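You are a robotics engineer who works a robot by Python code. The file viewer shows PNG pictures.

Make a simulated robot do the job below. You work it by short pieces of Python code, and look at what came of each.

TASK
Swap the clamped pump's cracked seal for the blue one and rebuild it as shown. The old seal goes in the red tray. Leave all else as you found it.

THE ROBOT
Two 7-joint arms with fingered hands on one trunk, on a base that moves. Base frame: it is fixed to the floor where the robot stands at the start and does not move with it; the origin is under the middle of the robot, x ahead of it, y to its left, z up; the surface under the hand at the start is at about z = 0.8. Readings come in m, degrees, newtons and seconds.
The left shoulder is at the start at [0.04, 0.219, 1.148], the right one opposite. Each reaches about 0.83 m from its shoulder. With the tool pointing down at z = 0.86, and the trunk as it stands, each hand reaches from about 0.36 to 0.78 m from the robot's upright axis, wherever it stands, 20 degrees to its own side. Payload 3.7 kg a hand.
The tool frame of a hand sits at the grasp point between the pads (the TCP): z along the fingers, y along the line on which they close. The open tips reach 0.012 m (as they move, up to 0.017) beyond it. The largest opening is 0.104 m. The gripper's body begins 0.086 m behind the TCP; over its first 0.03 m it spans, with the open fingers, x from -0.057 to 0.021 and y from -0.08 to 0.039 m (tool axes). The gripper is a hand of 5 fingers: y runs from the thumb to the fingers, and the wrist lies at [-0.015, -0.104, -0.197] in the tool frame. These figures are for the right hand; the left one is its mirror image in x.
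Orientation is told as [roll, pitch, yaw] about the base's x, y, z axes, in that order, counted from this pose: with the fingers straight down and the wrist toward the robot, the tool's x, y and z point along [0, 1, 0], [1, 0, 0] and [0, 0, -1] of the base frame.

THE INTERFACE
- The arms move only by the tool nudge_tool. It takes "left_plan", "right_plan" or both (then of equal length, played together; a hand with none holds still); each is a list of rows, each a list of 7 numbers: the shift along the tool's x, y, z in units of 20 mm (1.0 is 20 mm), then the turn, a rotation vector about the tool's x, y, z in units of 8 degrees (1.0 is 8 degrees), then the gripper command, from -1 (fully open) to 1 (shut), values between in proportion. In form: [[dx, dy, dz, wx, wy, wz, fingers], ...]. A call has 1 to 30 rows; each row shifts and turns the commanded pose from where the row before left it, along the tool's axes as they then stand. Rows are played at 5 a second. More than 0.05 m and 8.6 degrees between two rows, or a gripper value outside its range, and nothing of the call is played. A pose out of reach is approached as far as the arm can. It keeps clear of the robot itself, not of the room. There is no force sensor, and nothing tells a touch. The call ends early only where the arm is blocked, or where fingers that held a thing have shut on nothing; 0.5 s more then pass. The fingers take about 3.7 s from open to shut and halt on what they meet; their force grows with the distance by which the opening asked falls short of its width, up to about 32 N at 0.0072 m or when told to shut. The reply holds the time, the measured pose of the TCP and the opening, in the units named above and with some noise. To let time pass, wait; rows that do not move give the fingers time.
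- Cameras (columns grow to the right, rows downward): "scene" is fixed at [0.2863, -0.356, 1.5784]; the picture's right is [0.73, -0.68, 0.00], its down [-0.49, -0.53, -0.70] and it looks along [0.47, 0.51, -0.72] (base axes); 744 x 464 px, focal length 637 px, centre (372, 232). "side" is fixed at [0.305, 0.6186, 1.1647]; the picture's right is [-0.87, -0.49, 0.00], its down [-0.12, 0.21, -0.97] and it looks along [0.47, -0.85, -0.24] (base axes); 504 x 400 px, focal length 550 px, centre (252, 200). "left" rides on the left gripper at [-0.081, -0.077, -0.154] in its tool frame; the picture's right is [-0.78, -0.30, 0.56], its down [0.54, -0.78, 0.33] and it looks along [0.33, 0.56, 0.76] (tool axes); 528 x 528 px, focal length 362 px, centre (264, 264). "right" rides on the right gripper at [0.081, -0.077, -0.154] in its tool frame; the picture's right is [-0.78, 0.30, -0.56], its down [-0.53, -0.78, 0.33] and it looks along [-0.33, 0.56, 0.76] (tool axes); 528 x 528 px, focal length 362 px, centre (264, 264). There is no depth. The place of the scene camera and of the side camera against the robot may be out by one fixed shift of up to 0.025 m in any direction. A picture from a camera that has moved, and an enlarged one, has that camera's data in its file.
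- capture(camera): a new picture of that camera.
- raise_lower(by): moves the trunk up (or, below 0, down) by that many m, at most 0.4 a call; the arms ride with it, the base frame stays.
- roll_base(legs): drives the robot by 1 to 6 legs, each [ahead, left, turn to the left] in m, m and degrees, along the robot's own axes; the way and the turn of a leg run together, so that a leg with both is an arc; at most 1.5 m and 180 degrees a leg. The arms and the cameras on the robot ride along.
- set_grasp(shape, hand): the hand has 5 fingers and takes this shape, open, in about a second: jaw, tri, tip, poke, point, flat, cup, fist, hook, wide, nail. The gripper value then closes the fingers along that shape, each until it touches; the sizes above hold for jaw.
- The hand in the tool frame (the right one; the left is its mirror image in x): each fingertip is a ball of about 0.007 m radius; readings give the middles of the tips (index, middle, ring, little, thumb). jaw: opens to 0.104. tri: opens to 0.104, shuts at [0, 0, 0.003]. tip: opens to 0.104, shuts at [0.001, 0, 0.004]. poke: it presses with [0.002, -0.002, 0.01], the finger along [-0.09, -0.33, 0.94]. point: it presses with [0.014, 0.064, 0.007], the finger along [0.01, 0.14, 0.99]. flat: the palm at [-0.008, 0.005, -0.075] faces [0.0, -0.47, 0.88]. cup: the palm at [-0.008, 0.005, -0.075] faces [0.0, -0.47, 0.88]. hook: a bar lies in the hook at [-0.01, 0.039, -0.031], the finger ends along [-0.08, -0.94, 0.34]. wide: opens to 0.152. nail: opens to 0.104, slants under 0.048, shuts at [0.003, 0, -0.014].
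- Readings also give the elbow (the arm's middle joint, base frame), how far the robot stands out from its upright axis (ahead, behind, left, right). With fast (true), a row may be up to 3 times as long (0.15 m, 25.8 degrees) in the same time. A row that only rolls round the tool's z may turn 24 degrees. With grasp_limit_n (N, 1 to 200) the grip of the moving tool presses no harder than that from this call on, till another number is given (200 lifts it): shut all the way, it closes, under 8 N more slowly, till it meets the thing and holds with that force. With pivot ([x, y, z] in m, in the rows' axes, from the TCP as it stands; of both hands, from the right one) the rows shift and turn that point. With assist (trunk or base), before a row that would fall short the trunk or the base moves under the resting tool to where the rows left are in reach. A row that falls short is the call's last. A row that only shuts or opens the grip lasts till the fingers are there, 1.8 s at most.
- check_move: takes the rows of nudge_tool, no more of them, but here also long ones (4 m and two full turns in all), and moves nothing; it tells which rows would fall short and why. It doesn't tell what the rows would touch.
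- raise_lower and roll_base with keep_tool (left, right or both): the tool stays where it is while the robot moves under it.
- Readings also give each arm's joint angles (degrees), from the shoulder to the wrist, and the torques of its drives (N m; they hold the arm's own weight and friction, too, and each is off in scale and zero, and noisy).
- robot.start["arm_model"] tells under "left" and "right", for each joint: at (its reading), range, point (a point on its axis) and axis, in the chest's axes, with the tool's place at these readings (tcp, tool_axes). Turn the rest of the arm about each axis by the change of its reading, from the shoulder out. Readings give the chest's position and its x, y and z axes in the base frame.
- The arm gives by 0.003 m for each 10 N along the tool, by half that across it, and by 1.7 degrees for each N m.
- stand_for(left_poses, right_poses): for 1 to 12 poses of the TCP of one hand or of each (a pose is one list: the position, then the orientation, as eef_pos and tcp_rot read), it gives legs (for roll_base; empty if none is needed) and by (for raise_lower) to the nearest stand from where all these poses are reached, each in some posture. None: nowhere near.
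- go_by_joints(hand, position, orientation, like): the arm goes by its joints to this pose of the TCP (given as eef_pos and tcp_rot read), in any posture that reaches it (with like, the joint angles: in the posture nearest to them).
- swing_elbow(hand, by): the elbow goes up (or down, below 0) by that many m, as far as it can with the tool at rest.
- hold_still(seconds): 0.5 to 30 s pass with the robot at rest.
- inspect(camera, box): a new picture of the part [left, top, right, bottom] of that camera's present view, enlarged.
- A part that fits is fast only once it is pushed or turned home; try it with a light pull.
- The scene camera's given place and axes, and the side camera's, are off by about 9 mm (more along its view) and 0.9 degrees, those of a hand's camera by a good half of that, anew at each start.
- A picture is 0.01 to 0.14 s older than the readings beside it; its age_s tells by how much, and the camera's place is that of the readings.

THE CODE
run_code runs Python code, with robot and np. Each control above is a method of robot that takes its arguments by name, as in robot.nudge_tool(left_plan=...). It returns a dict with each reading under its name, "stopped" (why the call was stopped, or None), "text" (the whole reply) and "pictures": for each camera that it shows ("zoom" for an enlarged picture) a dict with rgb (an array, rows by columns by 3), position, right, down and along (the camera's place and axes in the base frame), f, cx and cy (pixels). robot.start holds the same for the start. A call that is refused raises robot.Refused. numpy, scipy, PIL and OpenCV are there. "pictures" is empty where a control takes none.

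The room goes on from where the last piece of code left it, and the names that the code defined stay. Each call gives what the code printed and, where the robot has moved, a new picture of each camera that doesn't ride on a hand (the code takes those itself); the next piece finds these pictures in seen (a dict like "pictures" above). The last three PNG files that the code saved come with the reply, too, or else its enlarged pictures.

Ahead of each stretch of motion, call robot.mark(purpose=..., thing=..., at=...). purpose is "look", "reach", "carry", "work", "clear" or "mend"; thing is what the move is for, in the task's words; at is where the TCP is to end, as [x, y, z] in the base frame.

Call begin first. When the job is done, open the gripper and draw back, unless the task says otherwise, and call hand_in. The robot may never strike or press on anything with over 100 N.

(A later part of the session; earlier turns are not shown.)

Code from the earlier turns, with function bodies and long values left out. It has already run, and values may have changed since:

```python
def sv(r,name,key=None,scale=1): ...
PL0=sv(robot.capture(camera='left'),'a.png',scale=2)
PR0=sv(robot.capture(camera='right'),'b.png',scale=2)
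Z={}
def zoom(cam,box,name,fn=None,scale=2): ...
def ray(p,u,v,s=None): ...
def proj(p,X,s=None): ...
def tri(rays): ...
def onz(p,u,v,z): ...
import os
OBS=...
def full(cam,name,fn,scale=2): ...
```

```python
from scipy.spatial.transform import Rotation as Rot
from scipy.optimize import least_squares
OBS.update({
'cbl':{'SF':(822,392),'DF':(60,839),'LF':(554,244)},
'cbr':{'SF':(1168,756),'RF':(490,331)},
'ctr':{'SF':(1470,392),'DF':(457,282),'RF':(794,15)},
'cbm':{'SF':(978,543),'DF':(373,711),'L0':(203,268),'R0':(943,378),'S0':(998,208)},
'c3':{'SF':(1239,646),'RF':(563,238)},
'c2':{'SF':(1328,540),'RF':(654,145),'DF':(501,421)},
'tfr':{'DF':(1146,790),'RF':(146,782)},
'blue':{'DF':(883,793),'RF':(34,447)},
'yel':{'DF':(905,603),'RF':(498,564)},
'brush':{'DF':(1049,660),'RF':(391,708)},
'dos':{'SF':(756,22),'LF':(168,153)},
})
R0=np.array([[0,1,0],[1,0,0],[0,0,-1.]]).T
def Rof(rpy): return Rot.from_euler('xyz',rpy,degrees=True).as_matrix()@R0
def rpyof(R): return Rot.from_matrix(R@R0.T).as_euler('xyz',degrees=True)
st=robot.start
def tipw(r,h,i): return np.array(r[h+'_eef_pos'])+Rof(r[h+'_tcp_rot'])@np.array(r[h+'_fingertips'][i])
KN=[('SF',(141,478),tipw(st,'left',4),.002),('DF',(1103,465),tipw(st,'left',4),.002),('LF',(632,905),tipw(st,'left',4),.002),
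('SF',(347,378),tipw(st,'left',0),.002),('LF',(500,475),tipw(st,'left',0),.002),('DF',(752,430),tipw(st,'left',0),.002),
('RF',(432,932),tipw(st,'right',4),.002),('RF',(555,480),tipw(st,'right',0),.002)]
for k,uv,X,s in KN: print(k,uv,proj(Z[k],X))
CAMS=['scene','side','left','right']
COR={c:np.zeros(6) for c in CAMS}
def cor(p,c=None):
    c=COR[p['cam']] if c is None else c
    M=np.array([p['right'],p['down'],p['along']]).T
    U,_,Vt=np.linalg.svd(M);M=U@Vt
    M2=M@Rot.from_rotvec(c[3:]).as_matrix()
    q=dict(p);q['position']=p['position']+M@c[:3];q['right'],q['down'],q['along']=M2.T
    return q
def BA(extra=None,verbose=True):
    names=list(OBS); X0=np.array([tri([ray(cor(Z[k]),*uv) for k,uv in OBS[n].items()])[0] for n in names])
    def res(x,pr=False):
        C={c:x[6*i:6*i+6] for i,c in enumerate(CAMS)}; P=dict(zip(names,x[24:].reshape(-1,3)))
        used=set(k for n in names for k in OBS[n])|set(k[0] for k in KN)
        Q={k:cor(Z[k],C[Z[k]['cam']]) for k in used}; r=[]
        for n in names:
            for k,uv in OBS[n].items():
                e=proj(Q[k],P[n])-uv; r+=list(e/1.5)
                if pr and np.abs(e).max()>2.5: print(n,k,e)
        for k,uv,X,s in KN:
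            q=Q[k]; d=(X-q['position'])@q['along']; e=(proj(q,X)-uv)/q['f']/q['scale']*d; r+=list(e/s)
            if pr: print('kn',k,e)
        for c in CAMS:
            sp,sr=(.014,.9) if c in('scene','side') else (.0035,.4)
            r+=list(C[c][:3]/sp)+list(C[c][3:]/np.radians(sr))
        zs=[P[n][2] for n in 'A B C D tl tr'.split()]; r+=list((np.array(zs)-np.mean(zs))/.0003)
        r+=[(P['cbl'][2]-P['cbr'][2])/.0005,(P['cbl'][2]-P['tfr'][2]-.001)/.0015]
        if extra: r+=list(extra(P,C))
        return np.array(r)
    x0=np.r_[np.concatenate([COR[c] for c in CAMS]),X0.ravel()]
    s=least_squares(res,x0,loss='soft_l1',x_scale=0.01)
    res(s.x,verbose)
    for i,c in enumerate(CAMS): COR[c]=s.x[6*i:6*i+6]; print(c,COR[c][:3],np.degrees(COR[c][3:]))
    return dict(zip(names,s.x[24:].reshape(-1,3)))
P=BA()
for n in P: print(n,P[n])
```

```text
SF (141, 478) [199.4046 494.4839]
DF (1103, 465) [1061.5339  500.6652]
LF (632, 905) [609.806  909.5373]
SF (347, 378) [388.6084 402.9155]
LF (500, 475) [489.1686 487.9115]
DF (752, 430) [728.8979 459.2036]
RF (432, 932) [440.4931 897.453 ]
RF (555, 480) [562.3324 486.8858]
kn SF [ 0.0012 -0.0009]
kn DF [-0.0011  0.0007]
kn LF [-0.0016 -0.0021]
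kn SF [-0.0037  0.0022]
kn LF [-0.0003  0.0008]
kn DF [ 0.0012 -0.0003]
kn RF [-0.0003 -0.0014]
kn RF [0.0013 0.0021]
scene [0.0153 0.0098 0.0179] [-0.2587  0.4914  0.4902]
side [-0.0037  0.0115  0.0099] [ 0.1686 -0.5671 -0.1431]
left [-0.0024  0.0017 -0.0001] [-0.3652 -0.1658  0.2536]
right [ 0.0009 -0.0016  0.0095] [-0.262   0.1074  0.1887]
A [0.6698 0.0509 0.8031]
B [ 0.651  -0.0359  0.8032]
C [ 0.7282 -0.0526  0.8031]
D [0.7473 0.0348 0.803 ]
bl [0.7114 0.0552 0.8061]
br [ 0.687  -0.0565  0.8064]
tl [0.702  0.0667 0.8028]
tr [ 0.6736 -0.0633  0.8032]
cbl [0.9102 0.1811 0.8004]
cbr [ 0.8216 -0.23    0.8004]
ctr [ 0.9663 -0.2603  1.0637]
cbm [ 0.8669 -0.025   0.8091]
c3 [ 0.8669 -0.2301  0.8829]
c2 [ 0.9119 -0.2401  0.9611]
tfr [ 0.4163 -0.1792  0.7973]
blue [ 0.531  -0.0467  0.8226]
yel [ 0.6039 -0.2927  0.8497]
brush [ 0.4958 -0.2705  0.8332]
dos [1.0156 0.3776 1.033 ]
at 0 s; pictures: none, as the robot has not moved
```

```python
ax=(P['A']+P['B']+P['C']+P['D'])/4; print(ax)
def onax(p,u,v,axy):
    o,d=ray(p,u,v); n=np.r_[axy[:2]-o[:2],0]; n/=np.linalg.norm(n)
    t=((np.r_[axy[:2],0]-o)@n)/(d@n); X=o+t*d
    return round(float(np.cross(n,X-np.r_[axy[:2],0])[2]),4),round(float(X[2]),4)
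q=cor(Z['D0'])
for n,uv in dict(hl=(395,90),hr=(543,90),hbl=(396,116),nl=(420,190),nr=(520,190),sl=(428,272),sr=(513,262),cl=(384,345),cr=(559,343),cbl=(386,440),cbr=(560,438),bl=(406,500),br=(542,500),kl=(373,545),kr=(575,543)).items(): print(n,onax(q,*uv,ax))
print('spout tip',tri([ray(cor(Z[k]),*uv) for k,uv in dict(D0=(665,209),S0=(351,272),R0=(200,260)).items()]))
print('spout bend',tri([ray(cor(Z[k]),*uv) for k,uv in dict(D0=(641,142),S0=(382,215),R0=(263,146),L0=(468,362)).items()]))
for n,uv in dict(a=(360,432),b=(472,402),c=(508,483),d=(388,518)).items(): print('red',onz(cor(Z['SF']),*uv,0.815))
for n,uv in dict(a=(753,810),b=(845,752),c=(1010,803),d=(932,872)).items(): print('steel',onz(cor(Z['DF']),*uv,0.815))
zoom('side',[195,200,275,264],'D1','a.png',2)
zoom('side',[190,245,270,309],'D2','b.png',2)
zoom('scene',[485,160,605,255],'S1','c.png',1.5)
```

```text
[ 0.6991 -0.0007  0.8031]
hl (0.0192, 0.9585)
hr (-0.0187, 0.9581)
hbl (0.019, 0.9516)
nl (0.0132, 0.9317)
nr (-0.0127, 0.9314)
sl (0.0114, 0.9094)
sr (-0.0107, 0.9119)
cl (0.0231, 0.8896)
cr (-0.0226, 0.8894)
cbl (0.0231, 0.8631)
cbr (-0.0228, 0.8629)
bl (0.0181, 0.846)
br (-0.018, 0.8454)
kl (0.027, 0.8334)
kr (-0.0268, 0.8329)
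spout tip (array([0.634 , 0.0136, 0.9398]), [0.0005852130024485068, 0.0006062471971879116, 0.001076006568212789])
spout bend (array([0.6422, 0.0119, 0.9549]), [0.0005974208056722575, 0.001731307625306535, 0.0006115806997872201, 0.0019364115040419662])
red [0.5856 0.4003 0.815 ]
red [0.6739 0.3665 0.815 ]
red [0.6404 0.2691 0.815 ]
red [0.5506 0.3029 0.815 ]
steel [ 0.59   -0.0078  0.815 ]
steel [ 0.5744 -0.1034  0.815 ]
steel [ 0.4722 -0.0846  0.815 ]
steel [0.4858 0.0096 0.815 ]
at 0 s; pictures: a.png, b.png, c.png
```

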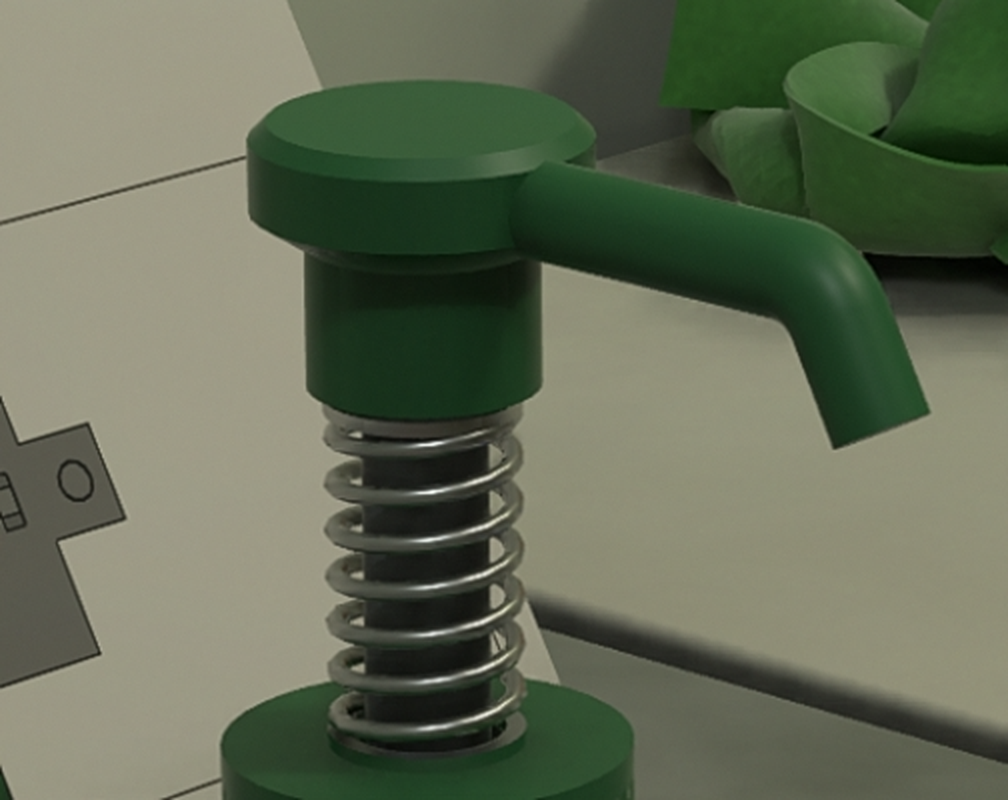

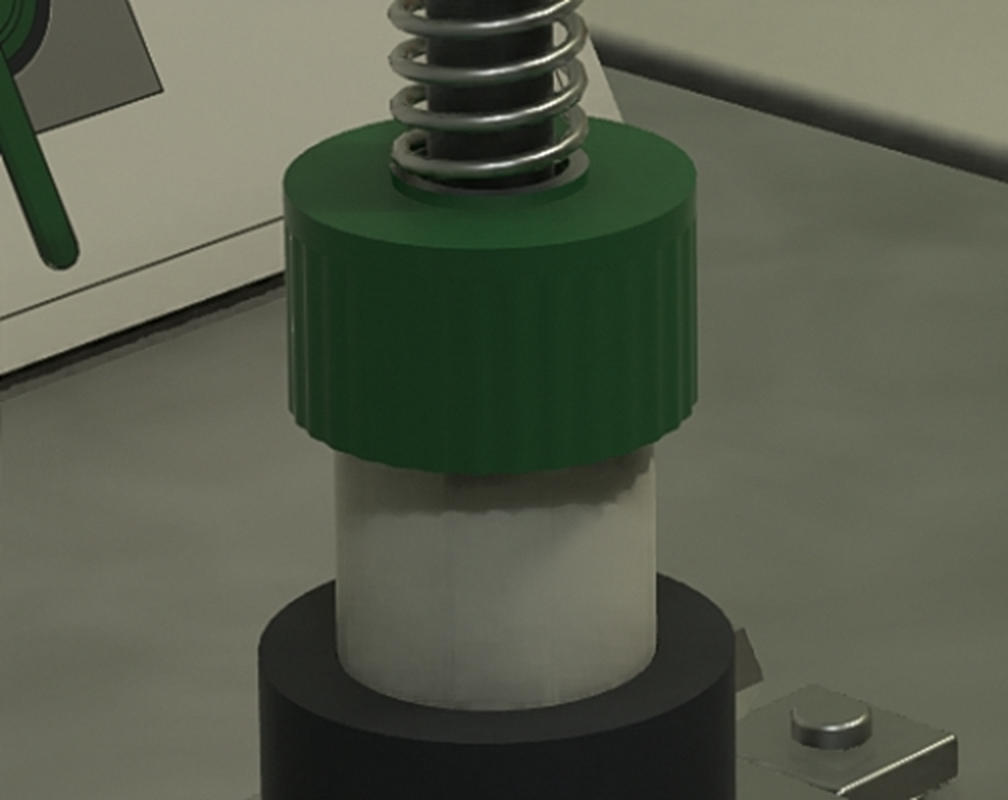

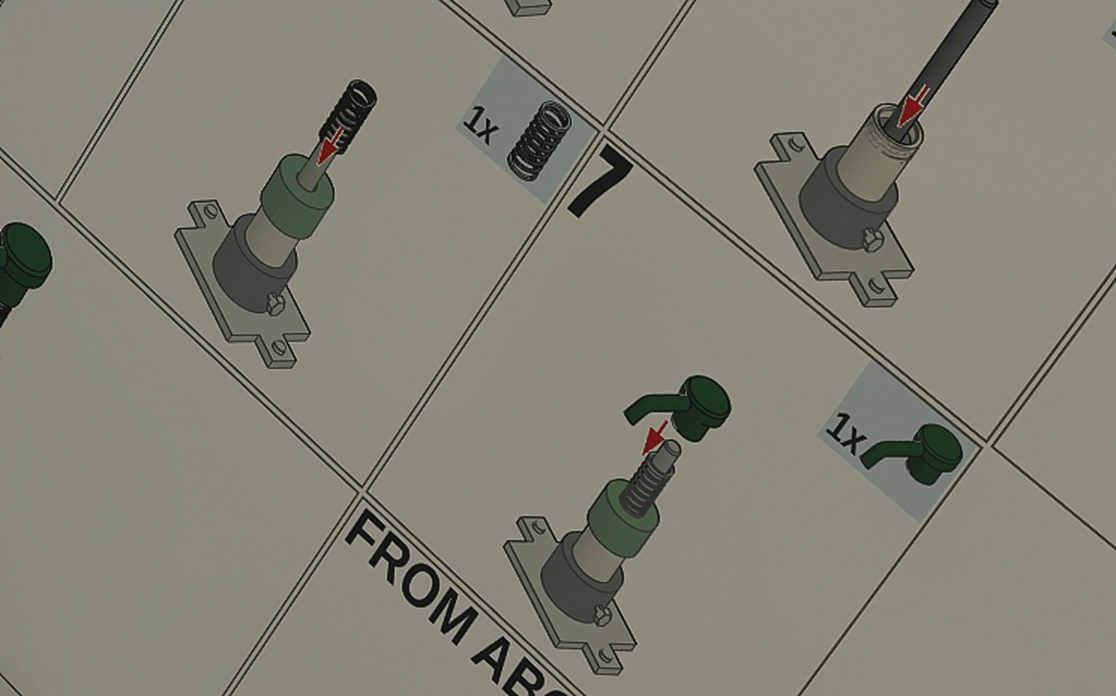

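```python
def Ry(yaw): return Rof([0,0,yaw])
def row(p0,Ra,p1,Rb,g):
    return list(Ra.T@(np.array(p1)-p0)/0.02)+list(np.degrees(Rot.from_matrix(Ra.T@Rb).as_rotvec())/8)+[g]
def chk(h,poses,r=None):
    r=r or LAST
    p=np.array(r[h+'_eef_pos']);R=Rof(r[h+'_tcp_rot']);rows=[]
    for q,Q in poses:
        rows.append([float(x) for x in row(p,R,q,Q,-1)]);p,R=np.array(q),Q
    return robot.check_move(**{h+'_plan':rows})['text']
LAST=st
for dx,dy in [(0,0),(0.1,0),(0.14,0),(0.12,-0.06)]:
    c=np.array([0.699-dx,-dy,0.878])
    print('==',dx,dy)
    print(chk('left',[(c+[0,0,.1],Ry(-20)),(c,Ry(-20))]+[(c,Ry(-20-15*i)) for i in range(1,13)])[:500])
    print(chk('left',[(c+[0,0,.1],Ry(-20)),(c,Ry(-20))]+[(c,Ry(-20+15*i)) for i in range(1,13)])[:500])
    print('R',chk('right',[(c+[0,0,.16],Ry(55)),(c+[0,0,.075],Ry(55))])[:500])
print(robot.stand_for(left_poses=[[.699,0,.878,0,0,y] for y in (-110,-60,0,30)]+[[.531,-.047,.815,0,0,-45],[.61,.335,.82,0,0,0]],right_poses=[[.699,0,z,0,0,55] for z in (.95,1.02)])['text'])
```

```text
== 0 0
left hand would fall short: row 4, 5, 6, 7, 8, 9, 10, 11, 12, 13, 14 (row 4: the arm is stretched; short by 0.001 m and 7.0 degrees; no clear posture reaches the last pose from here; it does with the base 0.3 m ahead and 0.0 to the left; with assist the robot looks for a place from which the rows are in reach)
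left fingertips at the last pose, as now bent (base frame): [[0.647, 0.027, 0.876], [0.64, 0.012, 0.875], [0.634, -0.004, 0.879], [0.631, -0.019, 0.898], [0.755, -0.018, 0.877]]
left hand would fall short: row 6, 7, 8, 9, 10, 11, 12, 13, 14 (row 6: the arm is stretched; short by 0.001 m and 17.0 degrees; no clear posture reaches the last pose from here; it does with the base 0.3 m ahead and 0.0 to the left; with assist the robot looks for a place from which the rows are in reach)
left fingertips at the last pose, as now bent (base frame): [[0.647, 0.027, 0.876], [0.64, 0.012, 0.875], [0.634, -0.004, 0.879], [0.631, -0.019, 0.898], [0.755, -0.018, 0.877]]
R right hand would fall short: row 1, 2 (row 1: joint 7 at its end (1 is at the shoulder); short by 0.102 m and 17.0 degrees; no clear posture reaches the last pose from here; it does with the base 0.1 m ahead and 0.0 to the left; it does with the tool turned by [5.0, -30.0, 0.0] degrees about the base axes; with assist the robot looks for a place from which the rows are in reach)
right fingertips at the last pose, as now bent (base frame): [[0.726, 0.051, 0.952], [0.741, 0.042, 0.952], [0.755, 0.
== 0.1 0
left hand would fall short: row 8, 9, 10, 11, 12, 13, 14 (row 8: the arm is stretched; short by 0.001 m and 8.0 degrees; no clear posture reaches the last pose from here; it does with the base 0.2 m ahead and 0.0 to the left; with assist the robot looks for a place from which the rows are in reach)
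left fingertips at the last pose, as now bent (base frame): [[0.547, 0.027, 0.876], [0.54, 0.012, 0.875], [0.534, -0.004, 0.879], [0.531, -0.019, 0.898], [0.655, -0.018, 0.877]]
left hand would fall short: row 9, 10, 11, 12, 13, 14 (row 9: joint 2 at its end (1 is at the shoulder); short by 0.002 m and 9.0 degrees; no clear posture reaches the last pose from here; it does with the base 0.2 m ahead and 0.0 to the left; with assist the robot looks for a place from which the rows are in reach)
left fingertips at the last pose, as now bent (base frame): [[0.547, 0.027, 0.876], [0.54, 0.012, 0.875], [0.534, -0.004, 0.879], [0.531, -0.019, 0.898], [0.655, -0.018, 0.877]]
R right hand would fall short: row 1, 2 (row 1: joint 7 at its end (1 is at the shoulder); short by 0.038 m and 8.0 degrees; another posture of the arm reaches the last pose; with assist the robot looks for a place from which the rows are in reach)
right fingertips at the last pose, as now bent (base frame): [[0.626, 0.052, 0.952], [0.641, 0.043, 0.951], [0.655, 0.033, 0.955], [0.666, 0.023, 0.974], [0.564, -0.048, 0.953]]
== 0.14 0
left hand would fall short: row 10, 11, 12, 13, 14 (row 10: the arm is stretched; short by 0.001 m and 16.0 degrees; no clear posture reaches the last pose from here; it does with the base 0.2 m ahead and 0.0 to the left; it does with the tool turned by [-10.0, -28.0, 0.0] degrees about the base axes; with assist the robot looks for a place from which the rows are in reach)
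left fingertips at the last pose, as now bent (base frame): [[0.507, 0.027, 0.876], [0.5, 0.012, 0.875], [0.494, -0.004, 0.
left hand would fall short: row 10, 11, 12, 13, 14 (row 10: joint 2 at its end (1 is at the shoulder); short by 0.002 m and 4.0 degrees; no clear posture reaches the last pose from here; it does with the base 0.2 m ahead and 0.0 to the left; it does with the tool turned by [-10.0, -28.0, 0.0] degrees about the base axes; with assist the robot looks for a place from which the rows are in reach)
left fingertips at the last pose, as now bent (base frame): [[0.507, 0.027, 0.876], [0.5, 0.012, 0.875]
R right hand would fall short: row 1, 2 (row 1: joint 7 at its end (1 is at the shoulder); short by 0.015 m and 3.0 degrees; another posture of the arm reaches the last pose; with assist the robot looks for a place from which the rows are in reach)
right fingertips at the last pose, as now bent (base frame): [[0.586, 0.052, 0.952], [0.601, 0.043, 0.951], [0.615, 0.033, 0.955], [0.626, 0.023, 0.974], [0.524, -0.048, 0.953]]
== 0.12 -0.06
left hand would fall short: row 9, 10, 11, 12, 13, 14 (row 9: the arm is stretched; short by 0.001 m and 6.0 degrees; no clear posture reaches the last pose from here; it does with the base 0.2 m ahead and 0.0 to the left; it does with the tool turned by [-10.0, -28.0, 0.0] degrees about the base axes; with assist the robot looks for a place from which the rows are in reach)
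left fingertips at the last pose, as now bent (base frame): [[0.527, 0.087, 0.876], [0.52, 0.072, 0.875], [0.514, 0.056, 0
left hand would fall short: row 11, 12, 13, 14 (row 11: joint 2, 4 at its end (1 is at the shoulder); short by 0.001 m and 12.0 degrees; no clear posture reaches the last pose from here; it does with the base 0.2 m ahead and 0.0 to the left; it does with the tool turned by [-10.0, -28.0, 0.0] degrees about the base axes; with assist the robot looks for a place from which the rows are in reach)
left fingertips at the last pose, as now bent (base frame): [[0.527, 0.087, 0.876], [0.52, 0.072, 0.875
R right hand would fall short: row 1, 2 (row 1: joint 7 at its end (1 is at the shoulder); short by 0.018 m and 3.0 degrees; another posture of the arm reaches the last pose; with assist the robot looks for a place from which the rows are in reach)
right fingertips at the last pose, as now bent (base frame): [[0.607, 0.112, 0.952], [0.621, 0.103, 0.951], [0.635, 0.093, 0.955], [0.646, 0.083, 0.974], [0.544, 0.012, 0.953]]
legs: [[0.225, 0.075, 0.0], [0.0, 0.0, -15.0]]
by: 0.0
at 0 s; pictures: scene, side
```

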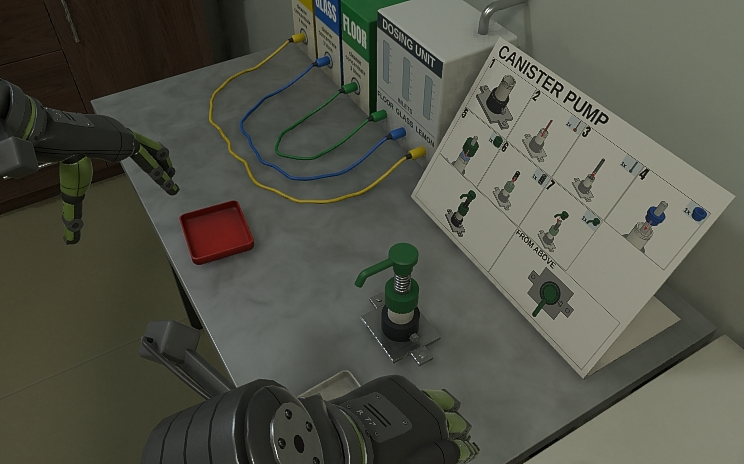

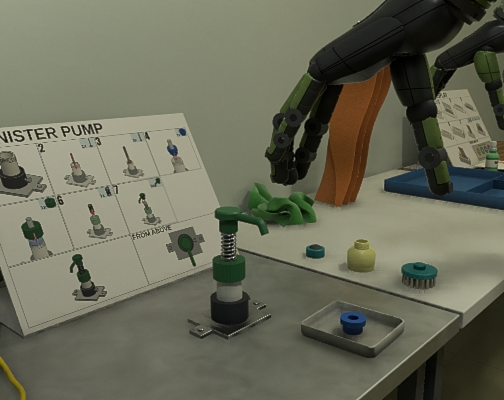

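```python
AM=robot.start['arm_model']
def fk(h,q,all=False):
    m=AM[h];R=np.eye(3);t=np.zeros(3);pts=[]
    for i in range(7):
        a=np.array(m['axis'][i]);a/=np.linalg.norm(a);p=np.array(m['point'][i]);pts.append(R@p+t)
        Q=Rot.from_rotvec(a*np.radians(q[i]-m['at'][i])).as_matrix()
        t=t+R@(p-Q@p);R=R@Q
    o=(R@np.array(m['tcp'])+t,R@np.array(m['tool_axes']).T)
    return o+(pts,) if all else o
def ik(h,p,R,q0,stand=(0,0,0,0),w=0.02):
    Rz=Rot.from_euler('z',stand[2],degrees=True).as_matrix()
    p=Rz.T@(np.array(p)-[stand[0]+.002,stand[1],1.147+stand[3]]);R=Rz.T@R
    rg=np.array(AM[h]['range']);mid=rg.mean(1);hw=(rg[:,1]-rg[:,0])/2
    def f(q):
        a,B=fk(h,q);return np.r_[(a-p)*10,Rot.from_matrix(B@R.T).as_rotvec()*2,w*((q-mid)/hw)**6]
    s=least_squares(f,np.clip(q0,rg[:,0]+.1,rg[:,1]-.1),bounds=(rg[:,0],rg[:,1]),max_nfev=40)
    return s.x,np.linalg.norm(s.fun[:6]),(hw-np.abs(s.x-mid)).min()
for stand in [(0.13,0,0,0.06),(0.16,0,0,0),(0.16,0,0,0.06),(0.16,0.05,0,0.06),(0.2,0.03,0,0.06)]:
    print(stand)
    for h,p,y in [('right',(.699,0,.955),50),('right',(.699,0,1.0),50),('right',(.699,0,1.0),60),('left',(.699,0,1.0),-70),('left',(.699,0,.878),-100),('left',(.699,0,.878),60),('left',(.699,0,.99),40),('left',(.531,-.047,.818),-45),('left',(.61,.335,.82),-10)]:
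        q,e,m=ik(h,p,Ry(y),AM[h]['at'],stand);print('  ',h,p,y,np.round(q),round(e,3),round(m))
```

```text
(0.13, 0, 0, 0.06)
   right (0.699, 0, 0.955) 50 [  92.   22. -105.   80.  -92.   40. -169.] 0.001 3
   right (0.699, 0, 1.0) 50 [  94.   23.  -99.   81.  -91.   47. -170.] 0.001 2
   right (0.699, 0, 1.0) 60 [  98.   23. -104.   84.  -90.   42. -172.] 0.241 0
   left (0.699, 0, 1.0) -70 [ 79.  20. -73.  71.  90. -65. -24.] 0.0 43
   left (0.699, 0, 0.878) -100 [ 71.   6. -72.  38. 102. -73. -77.] 0.0 29
   left (0.699, 0, 0.878) 60 [  71.   -8.  -84.   50.   38. -102.  116.] 0.001 13
   left (0.699, 0, 0.99) 40 [  99.    0. -108.   71.   70.  -89.  113.] 0.0 23
   left (0.531, -0.047, 0.818) -45 [ 47.  22. -78. 106.  29. -64.  37.] 0.0 38
   left (0.61, 0.335, 0.82) -10 [ 24.  62. -41. 102.  46. -48.  26.] 0.0 42
(0.16, 0, 0, 0)
   right (0.699, 0, 0.955) 50 [  99.   26. -102.   89.  -92.   46. -163.] 0.001 9
   right (0.699, 0, 1.0) 50 [  99.   26.  -94.   89.  -91.   54. -165.] 0.001 7
   right (0.699, 0, 1.0) 60 [  97.   27.  -92.   89.  -90.   54. -172.] 0.158 0
   left (0.699, 0, 1.0) -70 [ 85.  23. -72.  80.  92. -69. -15.] 0.0 46
   left (0.699, 0, 0.878) -100 [ 74.  15. -73.  59. 103. -74. -62.] 0.0 38
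   left (0.699, 0, 0.878) 60 [  95.   -6. -114.   66.   77.  -95.  132.] 0.0 17
   left (0.699, 0, 0.99) 40 [ 112.    1. -112.   80.   82.  -89.  116.] 0.0 24
   left (0.531, -0.047, 0.818) -45 [ 59.  24. -85. 118.  34. -71.  49.] 0.0 26
   left (0.61, 0.335, 0.82) -10 [ 20.  70. -34. 114.  50. -53.  30.] 0.0 30
(0.16, 0, 0, 0.06)
   right (0.699, 0, 0.955) 50 [  97.   24. -110.   88.  -95.   37. -160.] 0.001 12
   right (0.699, 0, 1.0) 50 [  99.   25. -104.   89.  -93.   44. -162.] 0.001 10
   right (0.699, 0, 1.0) 60 [  97.   26. -102.   89.  -90.   44. -172.] 0.131 0
   left (0.699, 0, 1.0) -70 [ 77.  23. -72.  81.  86. -65. -17.] 0.0 46
   left (0.699, 0, 0.878) -100 [ 69.  13. -74.  54. 101. -70. -68.] 0.0 36
   left (0.699, 0, 0.878) 60 [  85.   -6. -110.   61.   67.  -94.  132.] 0.0 17
   left (0.699, 0, 0.99) 40 [ 103.    1. -111.   80.   73.  -89.  119.] 0.0 24
   left (0.531, -0.047, 0.818) -45 [ 45.  23. -80. 112.  25. -67.  41.] 0.0 32
   left (0.61, 0.335, 0.82) -10 [ 11.  62. -29. 108.  44. -50.  25.] 0.0 36
(0.16, 0.05, 0, 0.06)
   right (0.699, 0, 0.955) 50 [  96.   32. -109.   92.  -93.   37. -167.] 0.001 5
   right (0.699, 0, 1.0) 50 [  97.   33. -102.   93.  -92.   45. -168.] 0.001 4
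   right (0.699, 0, 1.0) 60 [ 101.   33. -107.   95.  -90.   41. -172.] 0.217 0
   left (0.699, 0, 1.0) -70 [ 79.  16. -75.  76.  86. -63. -14.] 0.0 39
   left (0.699, 0, 0.878) -100 [ 70.   5. -77.  48. 102. -68. -67.] 0.0 28
   left (0.699, 0, 0.878) 60 [  79.  -16. -103.   48.   59.  -98.  126.] 0.0 7
   left (0.699, 0, 0.99) 40 [ 100.   -7. -108.   70.   73.  -92.  117.] 0.0 16
   left (0.531, -0.047, 0.818) -45 [ 48.  14. -83. 105.  24. -68.  45.] 0.0 37
   left (0.61, 0.335, 0.82) -10 [ 20.  60. -41. 112.  36. -54.  36.] 0.0 32
(0.2, 0.03, 0, 0.06)
   right (0.699, 0, 0.955) 50 [ 100.   31. -114.  101. -102.   36. -152.] 0.0 20
   right (0.699, 0, 1.0) 50 [ 103.   33. -109.  102.  -97.   42. -155.] 0.0 17
   right (0.699, 0, 1.0) 60 [  98.   34. -103.   99.  -90.   44. -172.] 0.042 0
   left (0.699, 0, 1.0) -70 [ 76.  22. -73.  90.  81. -65.  -7.] 0.0 45
   left (0.699, 0, 0.878) -100 [ 66.  15. -74.  67.  95. -67. -57.] 0.0 38
   left (0.699, 0, 0.878) 60 [  86.  -10. -112.   67.   70.  -97.  139.] 0.0 13
   left (0.699, 0, 0.99) 40 [ 103.   -2. -109.   84.   75.  -93.  126.] 0.001 21
   left (0.531, -0.047, 0.818) -45 [ 45.  18. -85. 114.  20. -72.  49.] 0.0 30
   left (0.61, 0.335, 0.82) -10 [ 18.  71. -47. 118.  34. -46.  45.] 0.0 26
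at 0 s; pictures: none, as the robot has not moved
```

```python
zoom('right',[0,330,198,528],'t1','a.png',1.5)
zoom('side',[380,290,504,400],'t2','b.png',1.5)
c=np.array([0.699-.16,0,0.955])
for y in (40,45): print(chk('right',[(c+[0,0,.06],Ry(y)),(c,Ry(y)),(c+[0,0,.05],Ry(y))])[:300])
```

```text
every row is in reach
right fingertips at the last pose, as now bent (base frame): [[0.579, 0.043, 1.004], [0.59, 0.03, 1.003], [0.601, 0.017, 1.007], [0.609, 0.004, 1.026], [0.493, -0.037, 1.005]]
every row is in reach
right fingertips at the last pose, as now bent (base frame): [[0.575, 0.046, 1.004], [0.588, 0.035, 1.003], [0.6, 0.023, 1.007], [0.609, 0.011, 1.026], [0.496, -0.041, 1.005]]
at 0 s; pictures: scene, side, a.png, b.png
```

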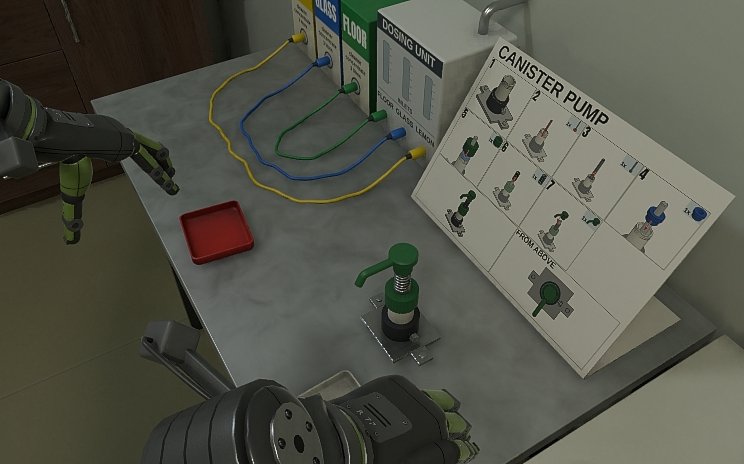

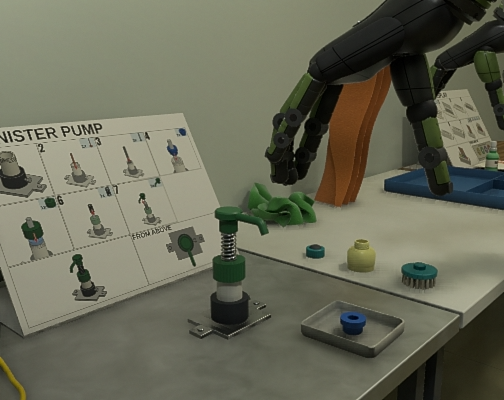

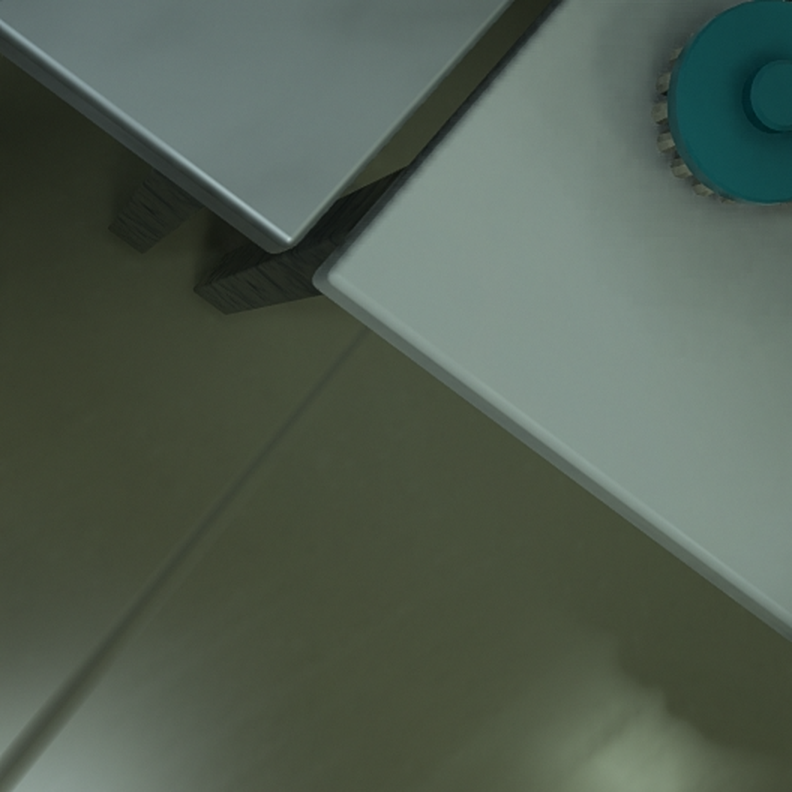

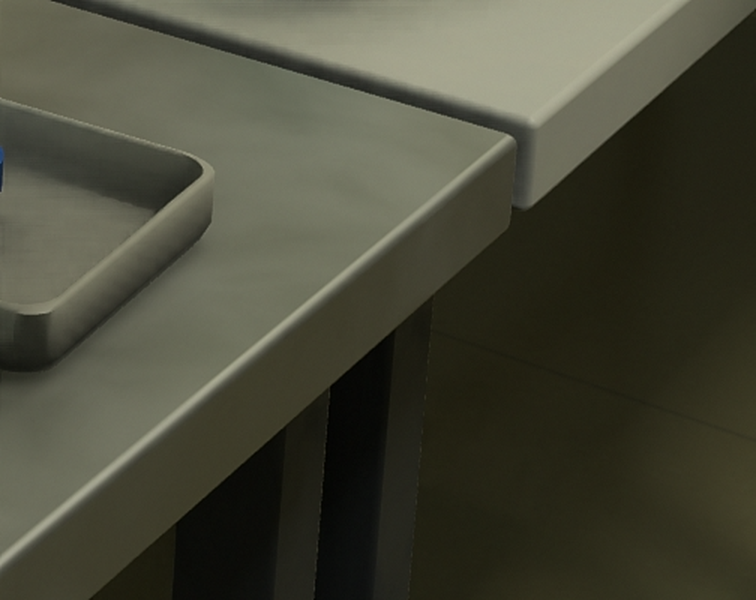

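```python
for uv in [(110,228),(142,252),(195,290)]: print(onz(cor(Z['t1']),*uv,0))
robot.mark(purpose='reach',thing='pump head',at=[0.699,0,0.955])
r=robot.roll_base(legs=[[0.15,0.01,0]]); print(r['text'])
if not r['stopped']:
    r=robot.set_grasp(shape='tri',hand='right'); print(r['right_fingertips'])
LAST=r
full('left','LF1','a.png');full('right','RF1','b.png');None
```

```text
[ 0.4651 -0.1472  0.    ]
[ 0.4592 -0.1731  0.    ]
[ 0.4502 -0.2159  0.    ]
time: 2.1
left_eef_pos: [0.5982, 0.2069, 1.0659]
left_tcp_rot: [-0.1, 0.1, 0.0]
left_opening: 0.1036
left_shape: jaw
left_fingertips: [[-0.0059, 0.0577, 0.0025], [0.0108, 0.0588, 0.0043], [0.0287, 0.06, 0.0001], [0.0418, 0.0568, -0.0188], [0.0007, -0.0581, 0.0024]]
left_joint angles: [78.1, 49.4, -50.1, 123.9, 64.5, -105.0, 60.3]
left_joint torques: [13.1, 2.94, 6.71, -0.42, -0.48, 0.1, 0.15]
left_elbow: [0.4041, 0.4605, 1.1136]
right_eef_pos: [0.5931, -0.2053, 1.0742]
right_tcp_rot: [0.0, 0.2, 0.2]
right_opening: 0.1034
right_shape: jaw
right_fingertips: [[0.0055, 0.0587, 0.0033], [-0.0112, 0.0594, 0.0038], [-0.0283, 0.0589, -0.0003], [-0.0431, 0.0565, -0.0189], [0.0003, -0.0581, 0.0022]]
right_joint angles: [76.0, 51.5, -45.0, 124.4, -114.1, 106.5, -122.8]
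right_joint torques: [13.29, 1.92, 7.08, -0.46, -0.74, -0.48, 0.04]
right_elbow: [0.398, -0.4495, 1.1131]
trunk travel left (down, up): [-0.385, 0.086]
robot x, y, heading: [0.1481, 0.0124, 0.2]
stands out: [0.524, 0.353, 0.524, 0.534]
chest position: [0.1534, 0.0092, 1.1475]
chest axes: [[1.0, 0.0011, -0.0022], [-0.0011, 1.0, 0.0], [0.0022, 0.0, 1.0]]
[[0.0084, 0.0576, 0.0027], [-0.0092, 0.0584, 0.004], [-0.0251, -0.0068, -0.0515], [-0.0371, -0.0096, -0.0558], [0.0003, -0.0581, 0.0022]]
at 3 s; pictures: scene, side, a.png, b.png
```

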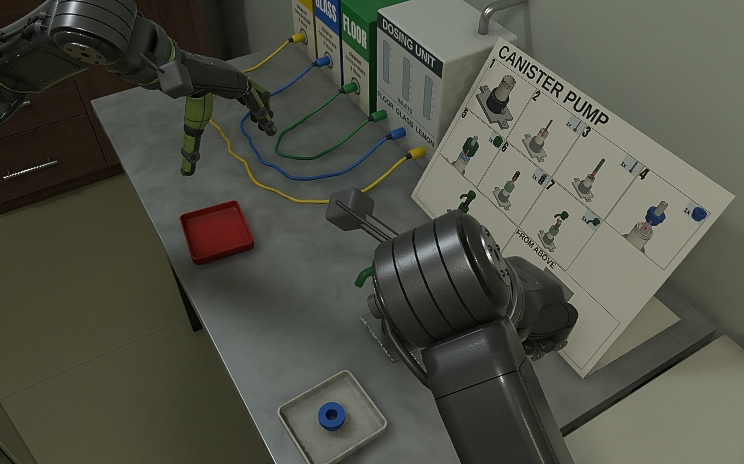

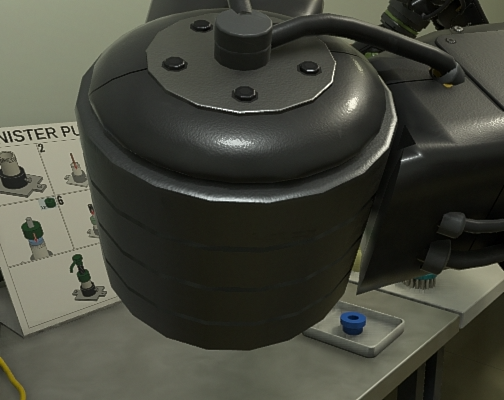

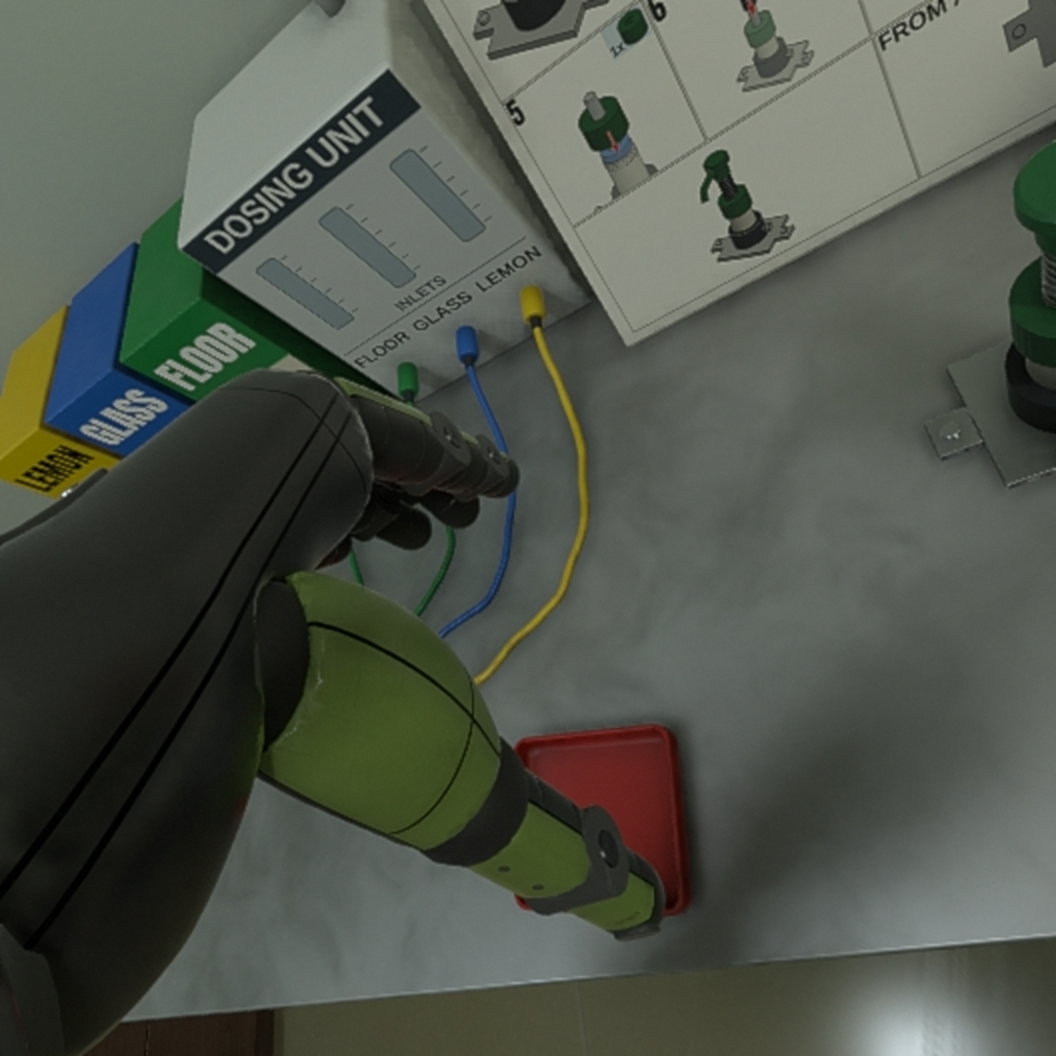

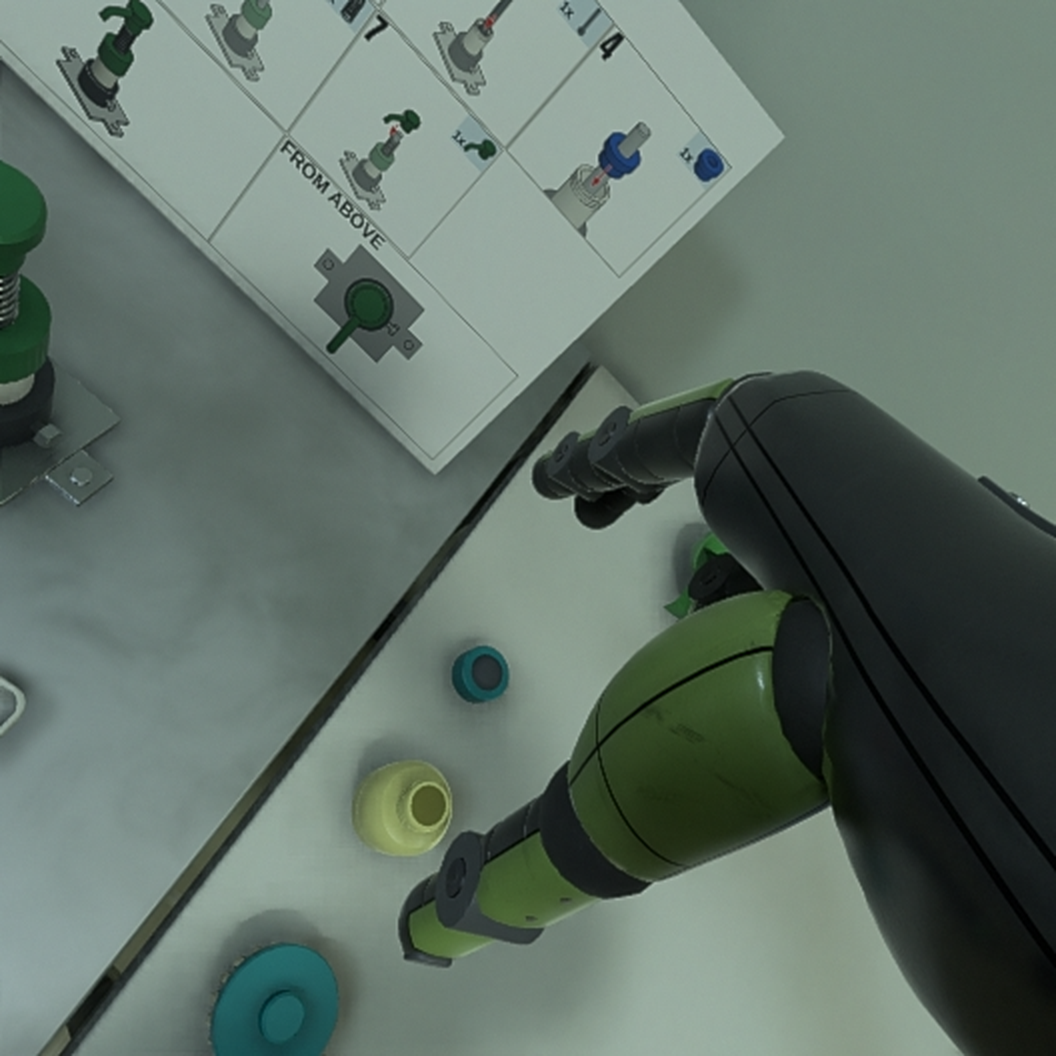

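```python
from scipy.spatial.transform import Slerp
for n,uv in dict(cbl=(629,346),cbm=(919,178),dos=(178,245),A=(1009,486),D=(947,367),tl=(941,458),bl=(953,431)).items(): OBS[n]['LF1']=uv
for n,uv in dict(cbr=(436,475),cbm=(211,240),ctr=(785,137),c3=(518,375),c2=(620,277),C=(119,418),tr=(79,505),br=(81,475),yel=(429,803),brush=(283,1017)).items(): OBS[n]['RF1']=uv
def G(w): return float(np.clip(1-2*w/0.104,-1,1))
CMD={}
def sync(h,r=None,g=None):
    r=r or LAST; CMD[h]=[np.array(r[h+'_eef_pos']),Rof(r[h+'_tcp_rot']),CMD[h][2] if g is None else g]
def asR(y): return Ry(y) if np.isscalar(y) else (Rof(y) if np.ndim(y)==1 else y)
def plan(h,wps,blend=0.04,acc=0.5,wmax=38):
    """wps: (pos, yaw|rpy|R, speed m/s, grip or None); rounded corners, eased ends"""
    p0,Ra,g0=CMD[h]
    ps=[p0]+[np.array(w[0],float) for w in wps];Rs=[Ra]+[asR(w[1]) for w in wps];gs=[g0]
    for w in wps: gs.append(gs[-1] if len(w)<4 or w[3] is None else w[3])
    n=len(wps);u=np.linspace(0,n,n*400+1);ps=np.array(ps)
    lin=lambda t:np.stack([np.interp(t,range(n+1),ps[:,k]) for k in range(3)],-1)
    X=lin(u);L=np.linalg.norm(np.diff(ps,axis=0),axis=1)
    for i in range(1,n):
        bl=blend[i-1] if np.ndim(blend) else blend
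        if min(L[i-1],L[i])<1e-4 or bl<=0: continue
        a=min(bl/L[i-1],.5);b=min(bl/L[i],.5);m=(u>=i-a)&(u<=i+b)
        t=np.interp(u[m],[i-a,i,i+b],[0,.5,1])[:,None];X[m]=(1-t)**2*lin(i-a)+2*t*(1-t)*ps[i]+t*t*lin(i+b)
    sl=Slerp(range(n+1),Rot.from_matrix(Rs));RR=sl(u)
    dp=np.linalg.norm(np.diff(X,axis=0),axis=1);da=np.degrees((RR[:-1].inv()*RR[1:]).magnitude())
    ds=np.maximum(np.hypot(dp,da*0.002),1e-9);seg=np.minimum((u[:-1]+1e-9).astype(int),n-1)
    dt=np.maximum(np.maximum(dp/np.array([w[2] for w in wps])[seg],da/wmax),1e-9)
    vm=ds/dt;v=np.r_[0,np.minimum(vm[:-1],vm[1:]),0]
    for i in range(1,len(v)): v[i]=min(v[i],np.sqrt(v[i-1]**2+2*acc*ds[i-1]))
    for i in range(len(v)-2,-1,-1): v[i]=min(v[i],np.sqrt(v[i+1]**2+2*acc*ds[i]))
    T=np.r_[0,np.cumsum(2*ds/(v[:-1]+v[1:]))];N=max(1,int(np.ceil(T[-1]/0.2)));ts=np.arange(1,N+1)/N*T[-1]
    us=np.clip(np.interp(ts,T,u),0,n)
    return [(np.array([np.interp(t,u,X[:,k]) for k in range(3)]),sl(t).as_matrix(),float(np.interp(t,range(n+1),gs))) for t in us]
def rows_of(h,poses):
    p,R,_=CMD[h];out=[]
    for q,Q,g in poses: out.append([float(round(x,6)) for x in row(p,R,q,Q,g)]);p,R=q,Q
    return out
def show(h,r=None):
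    r=r or LAST
    print(h,'t',r['time'],'pos',r[h+'_eef_pos'],'rot',r[h+'_tcp_rot'],'open',r[h+'_opening'],'err mm',np.round((np.array(r[h+'_eef_pos'])-CMD[h][0])*1e3,1),'stopped',r['stopped'])
    print('   tips',[r[h+'_fingertips'][i] for i in (0,1,4)],'\n   q',r[h+'_joint angles'],'tau',r[h+'_joint torques'])
def play(d,quiet=False,**kw):
    global LAST
    N=max(len(v) for v in d.values());d={h:v+[v[-1]]*(N-len(v)) for h,v in d.items()}
    for i in range(0,N,30):
        r=robot.nudge_tool(**{h+'_plan':rows_of(h,v[i:i+30]) for h,v in d.items()},**kw);LAST=r
        for h,v in d.items(): CMD[h]=list(v[i:i+30][-1])
        if r['stopped']:
            print(r['text'][:400])
            for h in d: show(h); sync(h)
            return r
    if not quiet:
        for h in d: show(h)
    return r
def go(h,wps,blend=0.04,wmax=38,**kw): return play({h:plan(h,wps,blend,wmax=wmax)},**kw)
def grip(h,g,n=1,**kw): return play({h:[(CMD[h][0],CMD[h][1],g)]*n},**kw)
robot.mark(purpose='reach',thing='pump head',at=[0.699,0,0.99])
LAST=robot.raise_lower(by=0.065)
sync('left',g=-1);sync('right',g=-1);print(CMD['left'][0],LAST['left_tcp_rot'],CMD['right'][0],LAST['right_tcp_rot'])
pl=plan('right',[((0.699,-0.001,1.05),43,.2,G(.07)),((0.699,-0.001,0.99),43,.1)])
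t=robot.check_move(right_plan=rows_of('right',pl))['text'];print(len(pl),t[:300])
if t.startswith('every'):
    play({'right':pl})
    full('right','RF2','a.png');zoom('side',[160,130,320,290],'D3','b.png');full('left','LF2','c.png')
```

```text
[0.5988 0.2064 1.1301] [0.0, 0.1, 0.0] [ 0.593  -0.2052  1.1387] [0.0, 0.2, 0.2]
11 every row is in reach
right fingertips at the last pose, as now bent (base frame): [[0.736, 0.044, 0.989], [0.748, 0.033, 0.988], [0.71, -0.024, 1.047], [0.717, -0.033, 1.054], [0.655, -0.042, 0.99]]
right t 7.5 pos [0.7001, -0.0004, 0.992] rot [0.0, 0.1, 42.7] open 0.0691 err mm [1.1 0.6 2. ] stopped None
   tips [[0.0086, 0.042, 0.0042], [-0.0083, 0.0425, 0.0043], [-0.0006, -0.0431, 0.0031]] 
   q [70.4, 24.1, -66.3, 90.8, -119.6, 69.5, -161.7] tau [18.15, 0.02, 8.25, 1.99, -0.29, -0.84, 0.01]
at 8 s; pictures: scene, side, a.png, b.png, c.png
```

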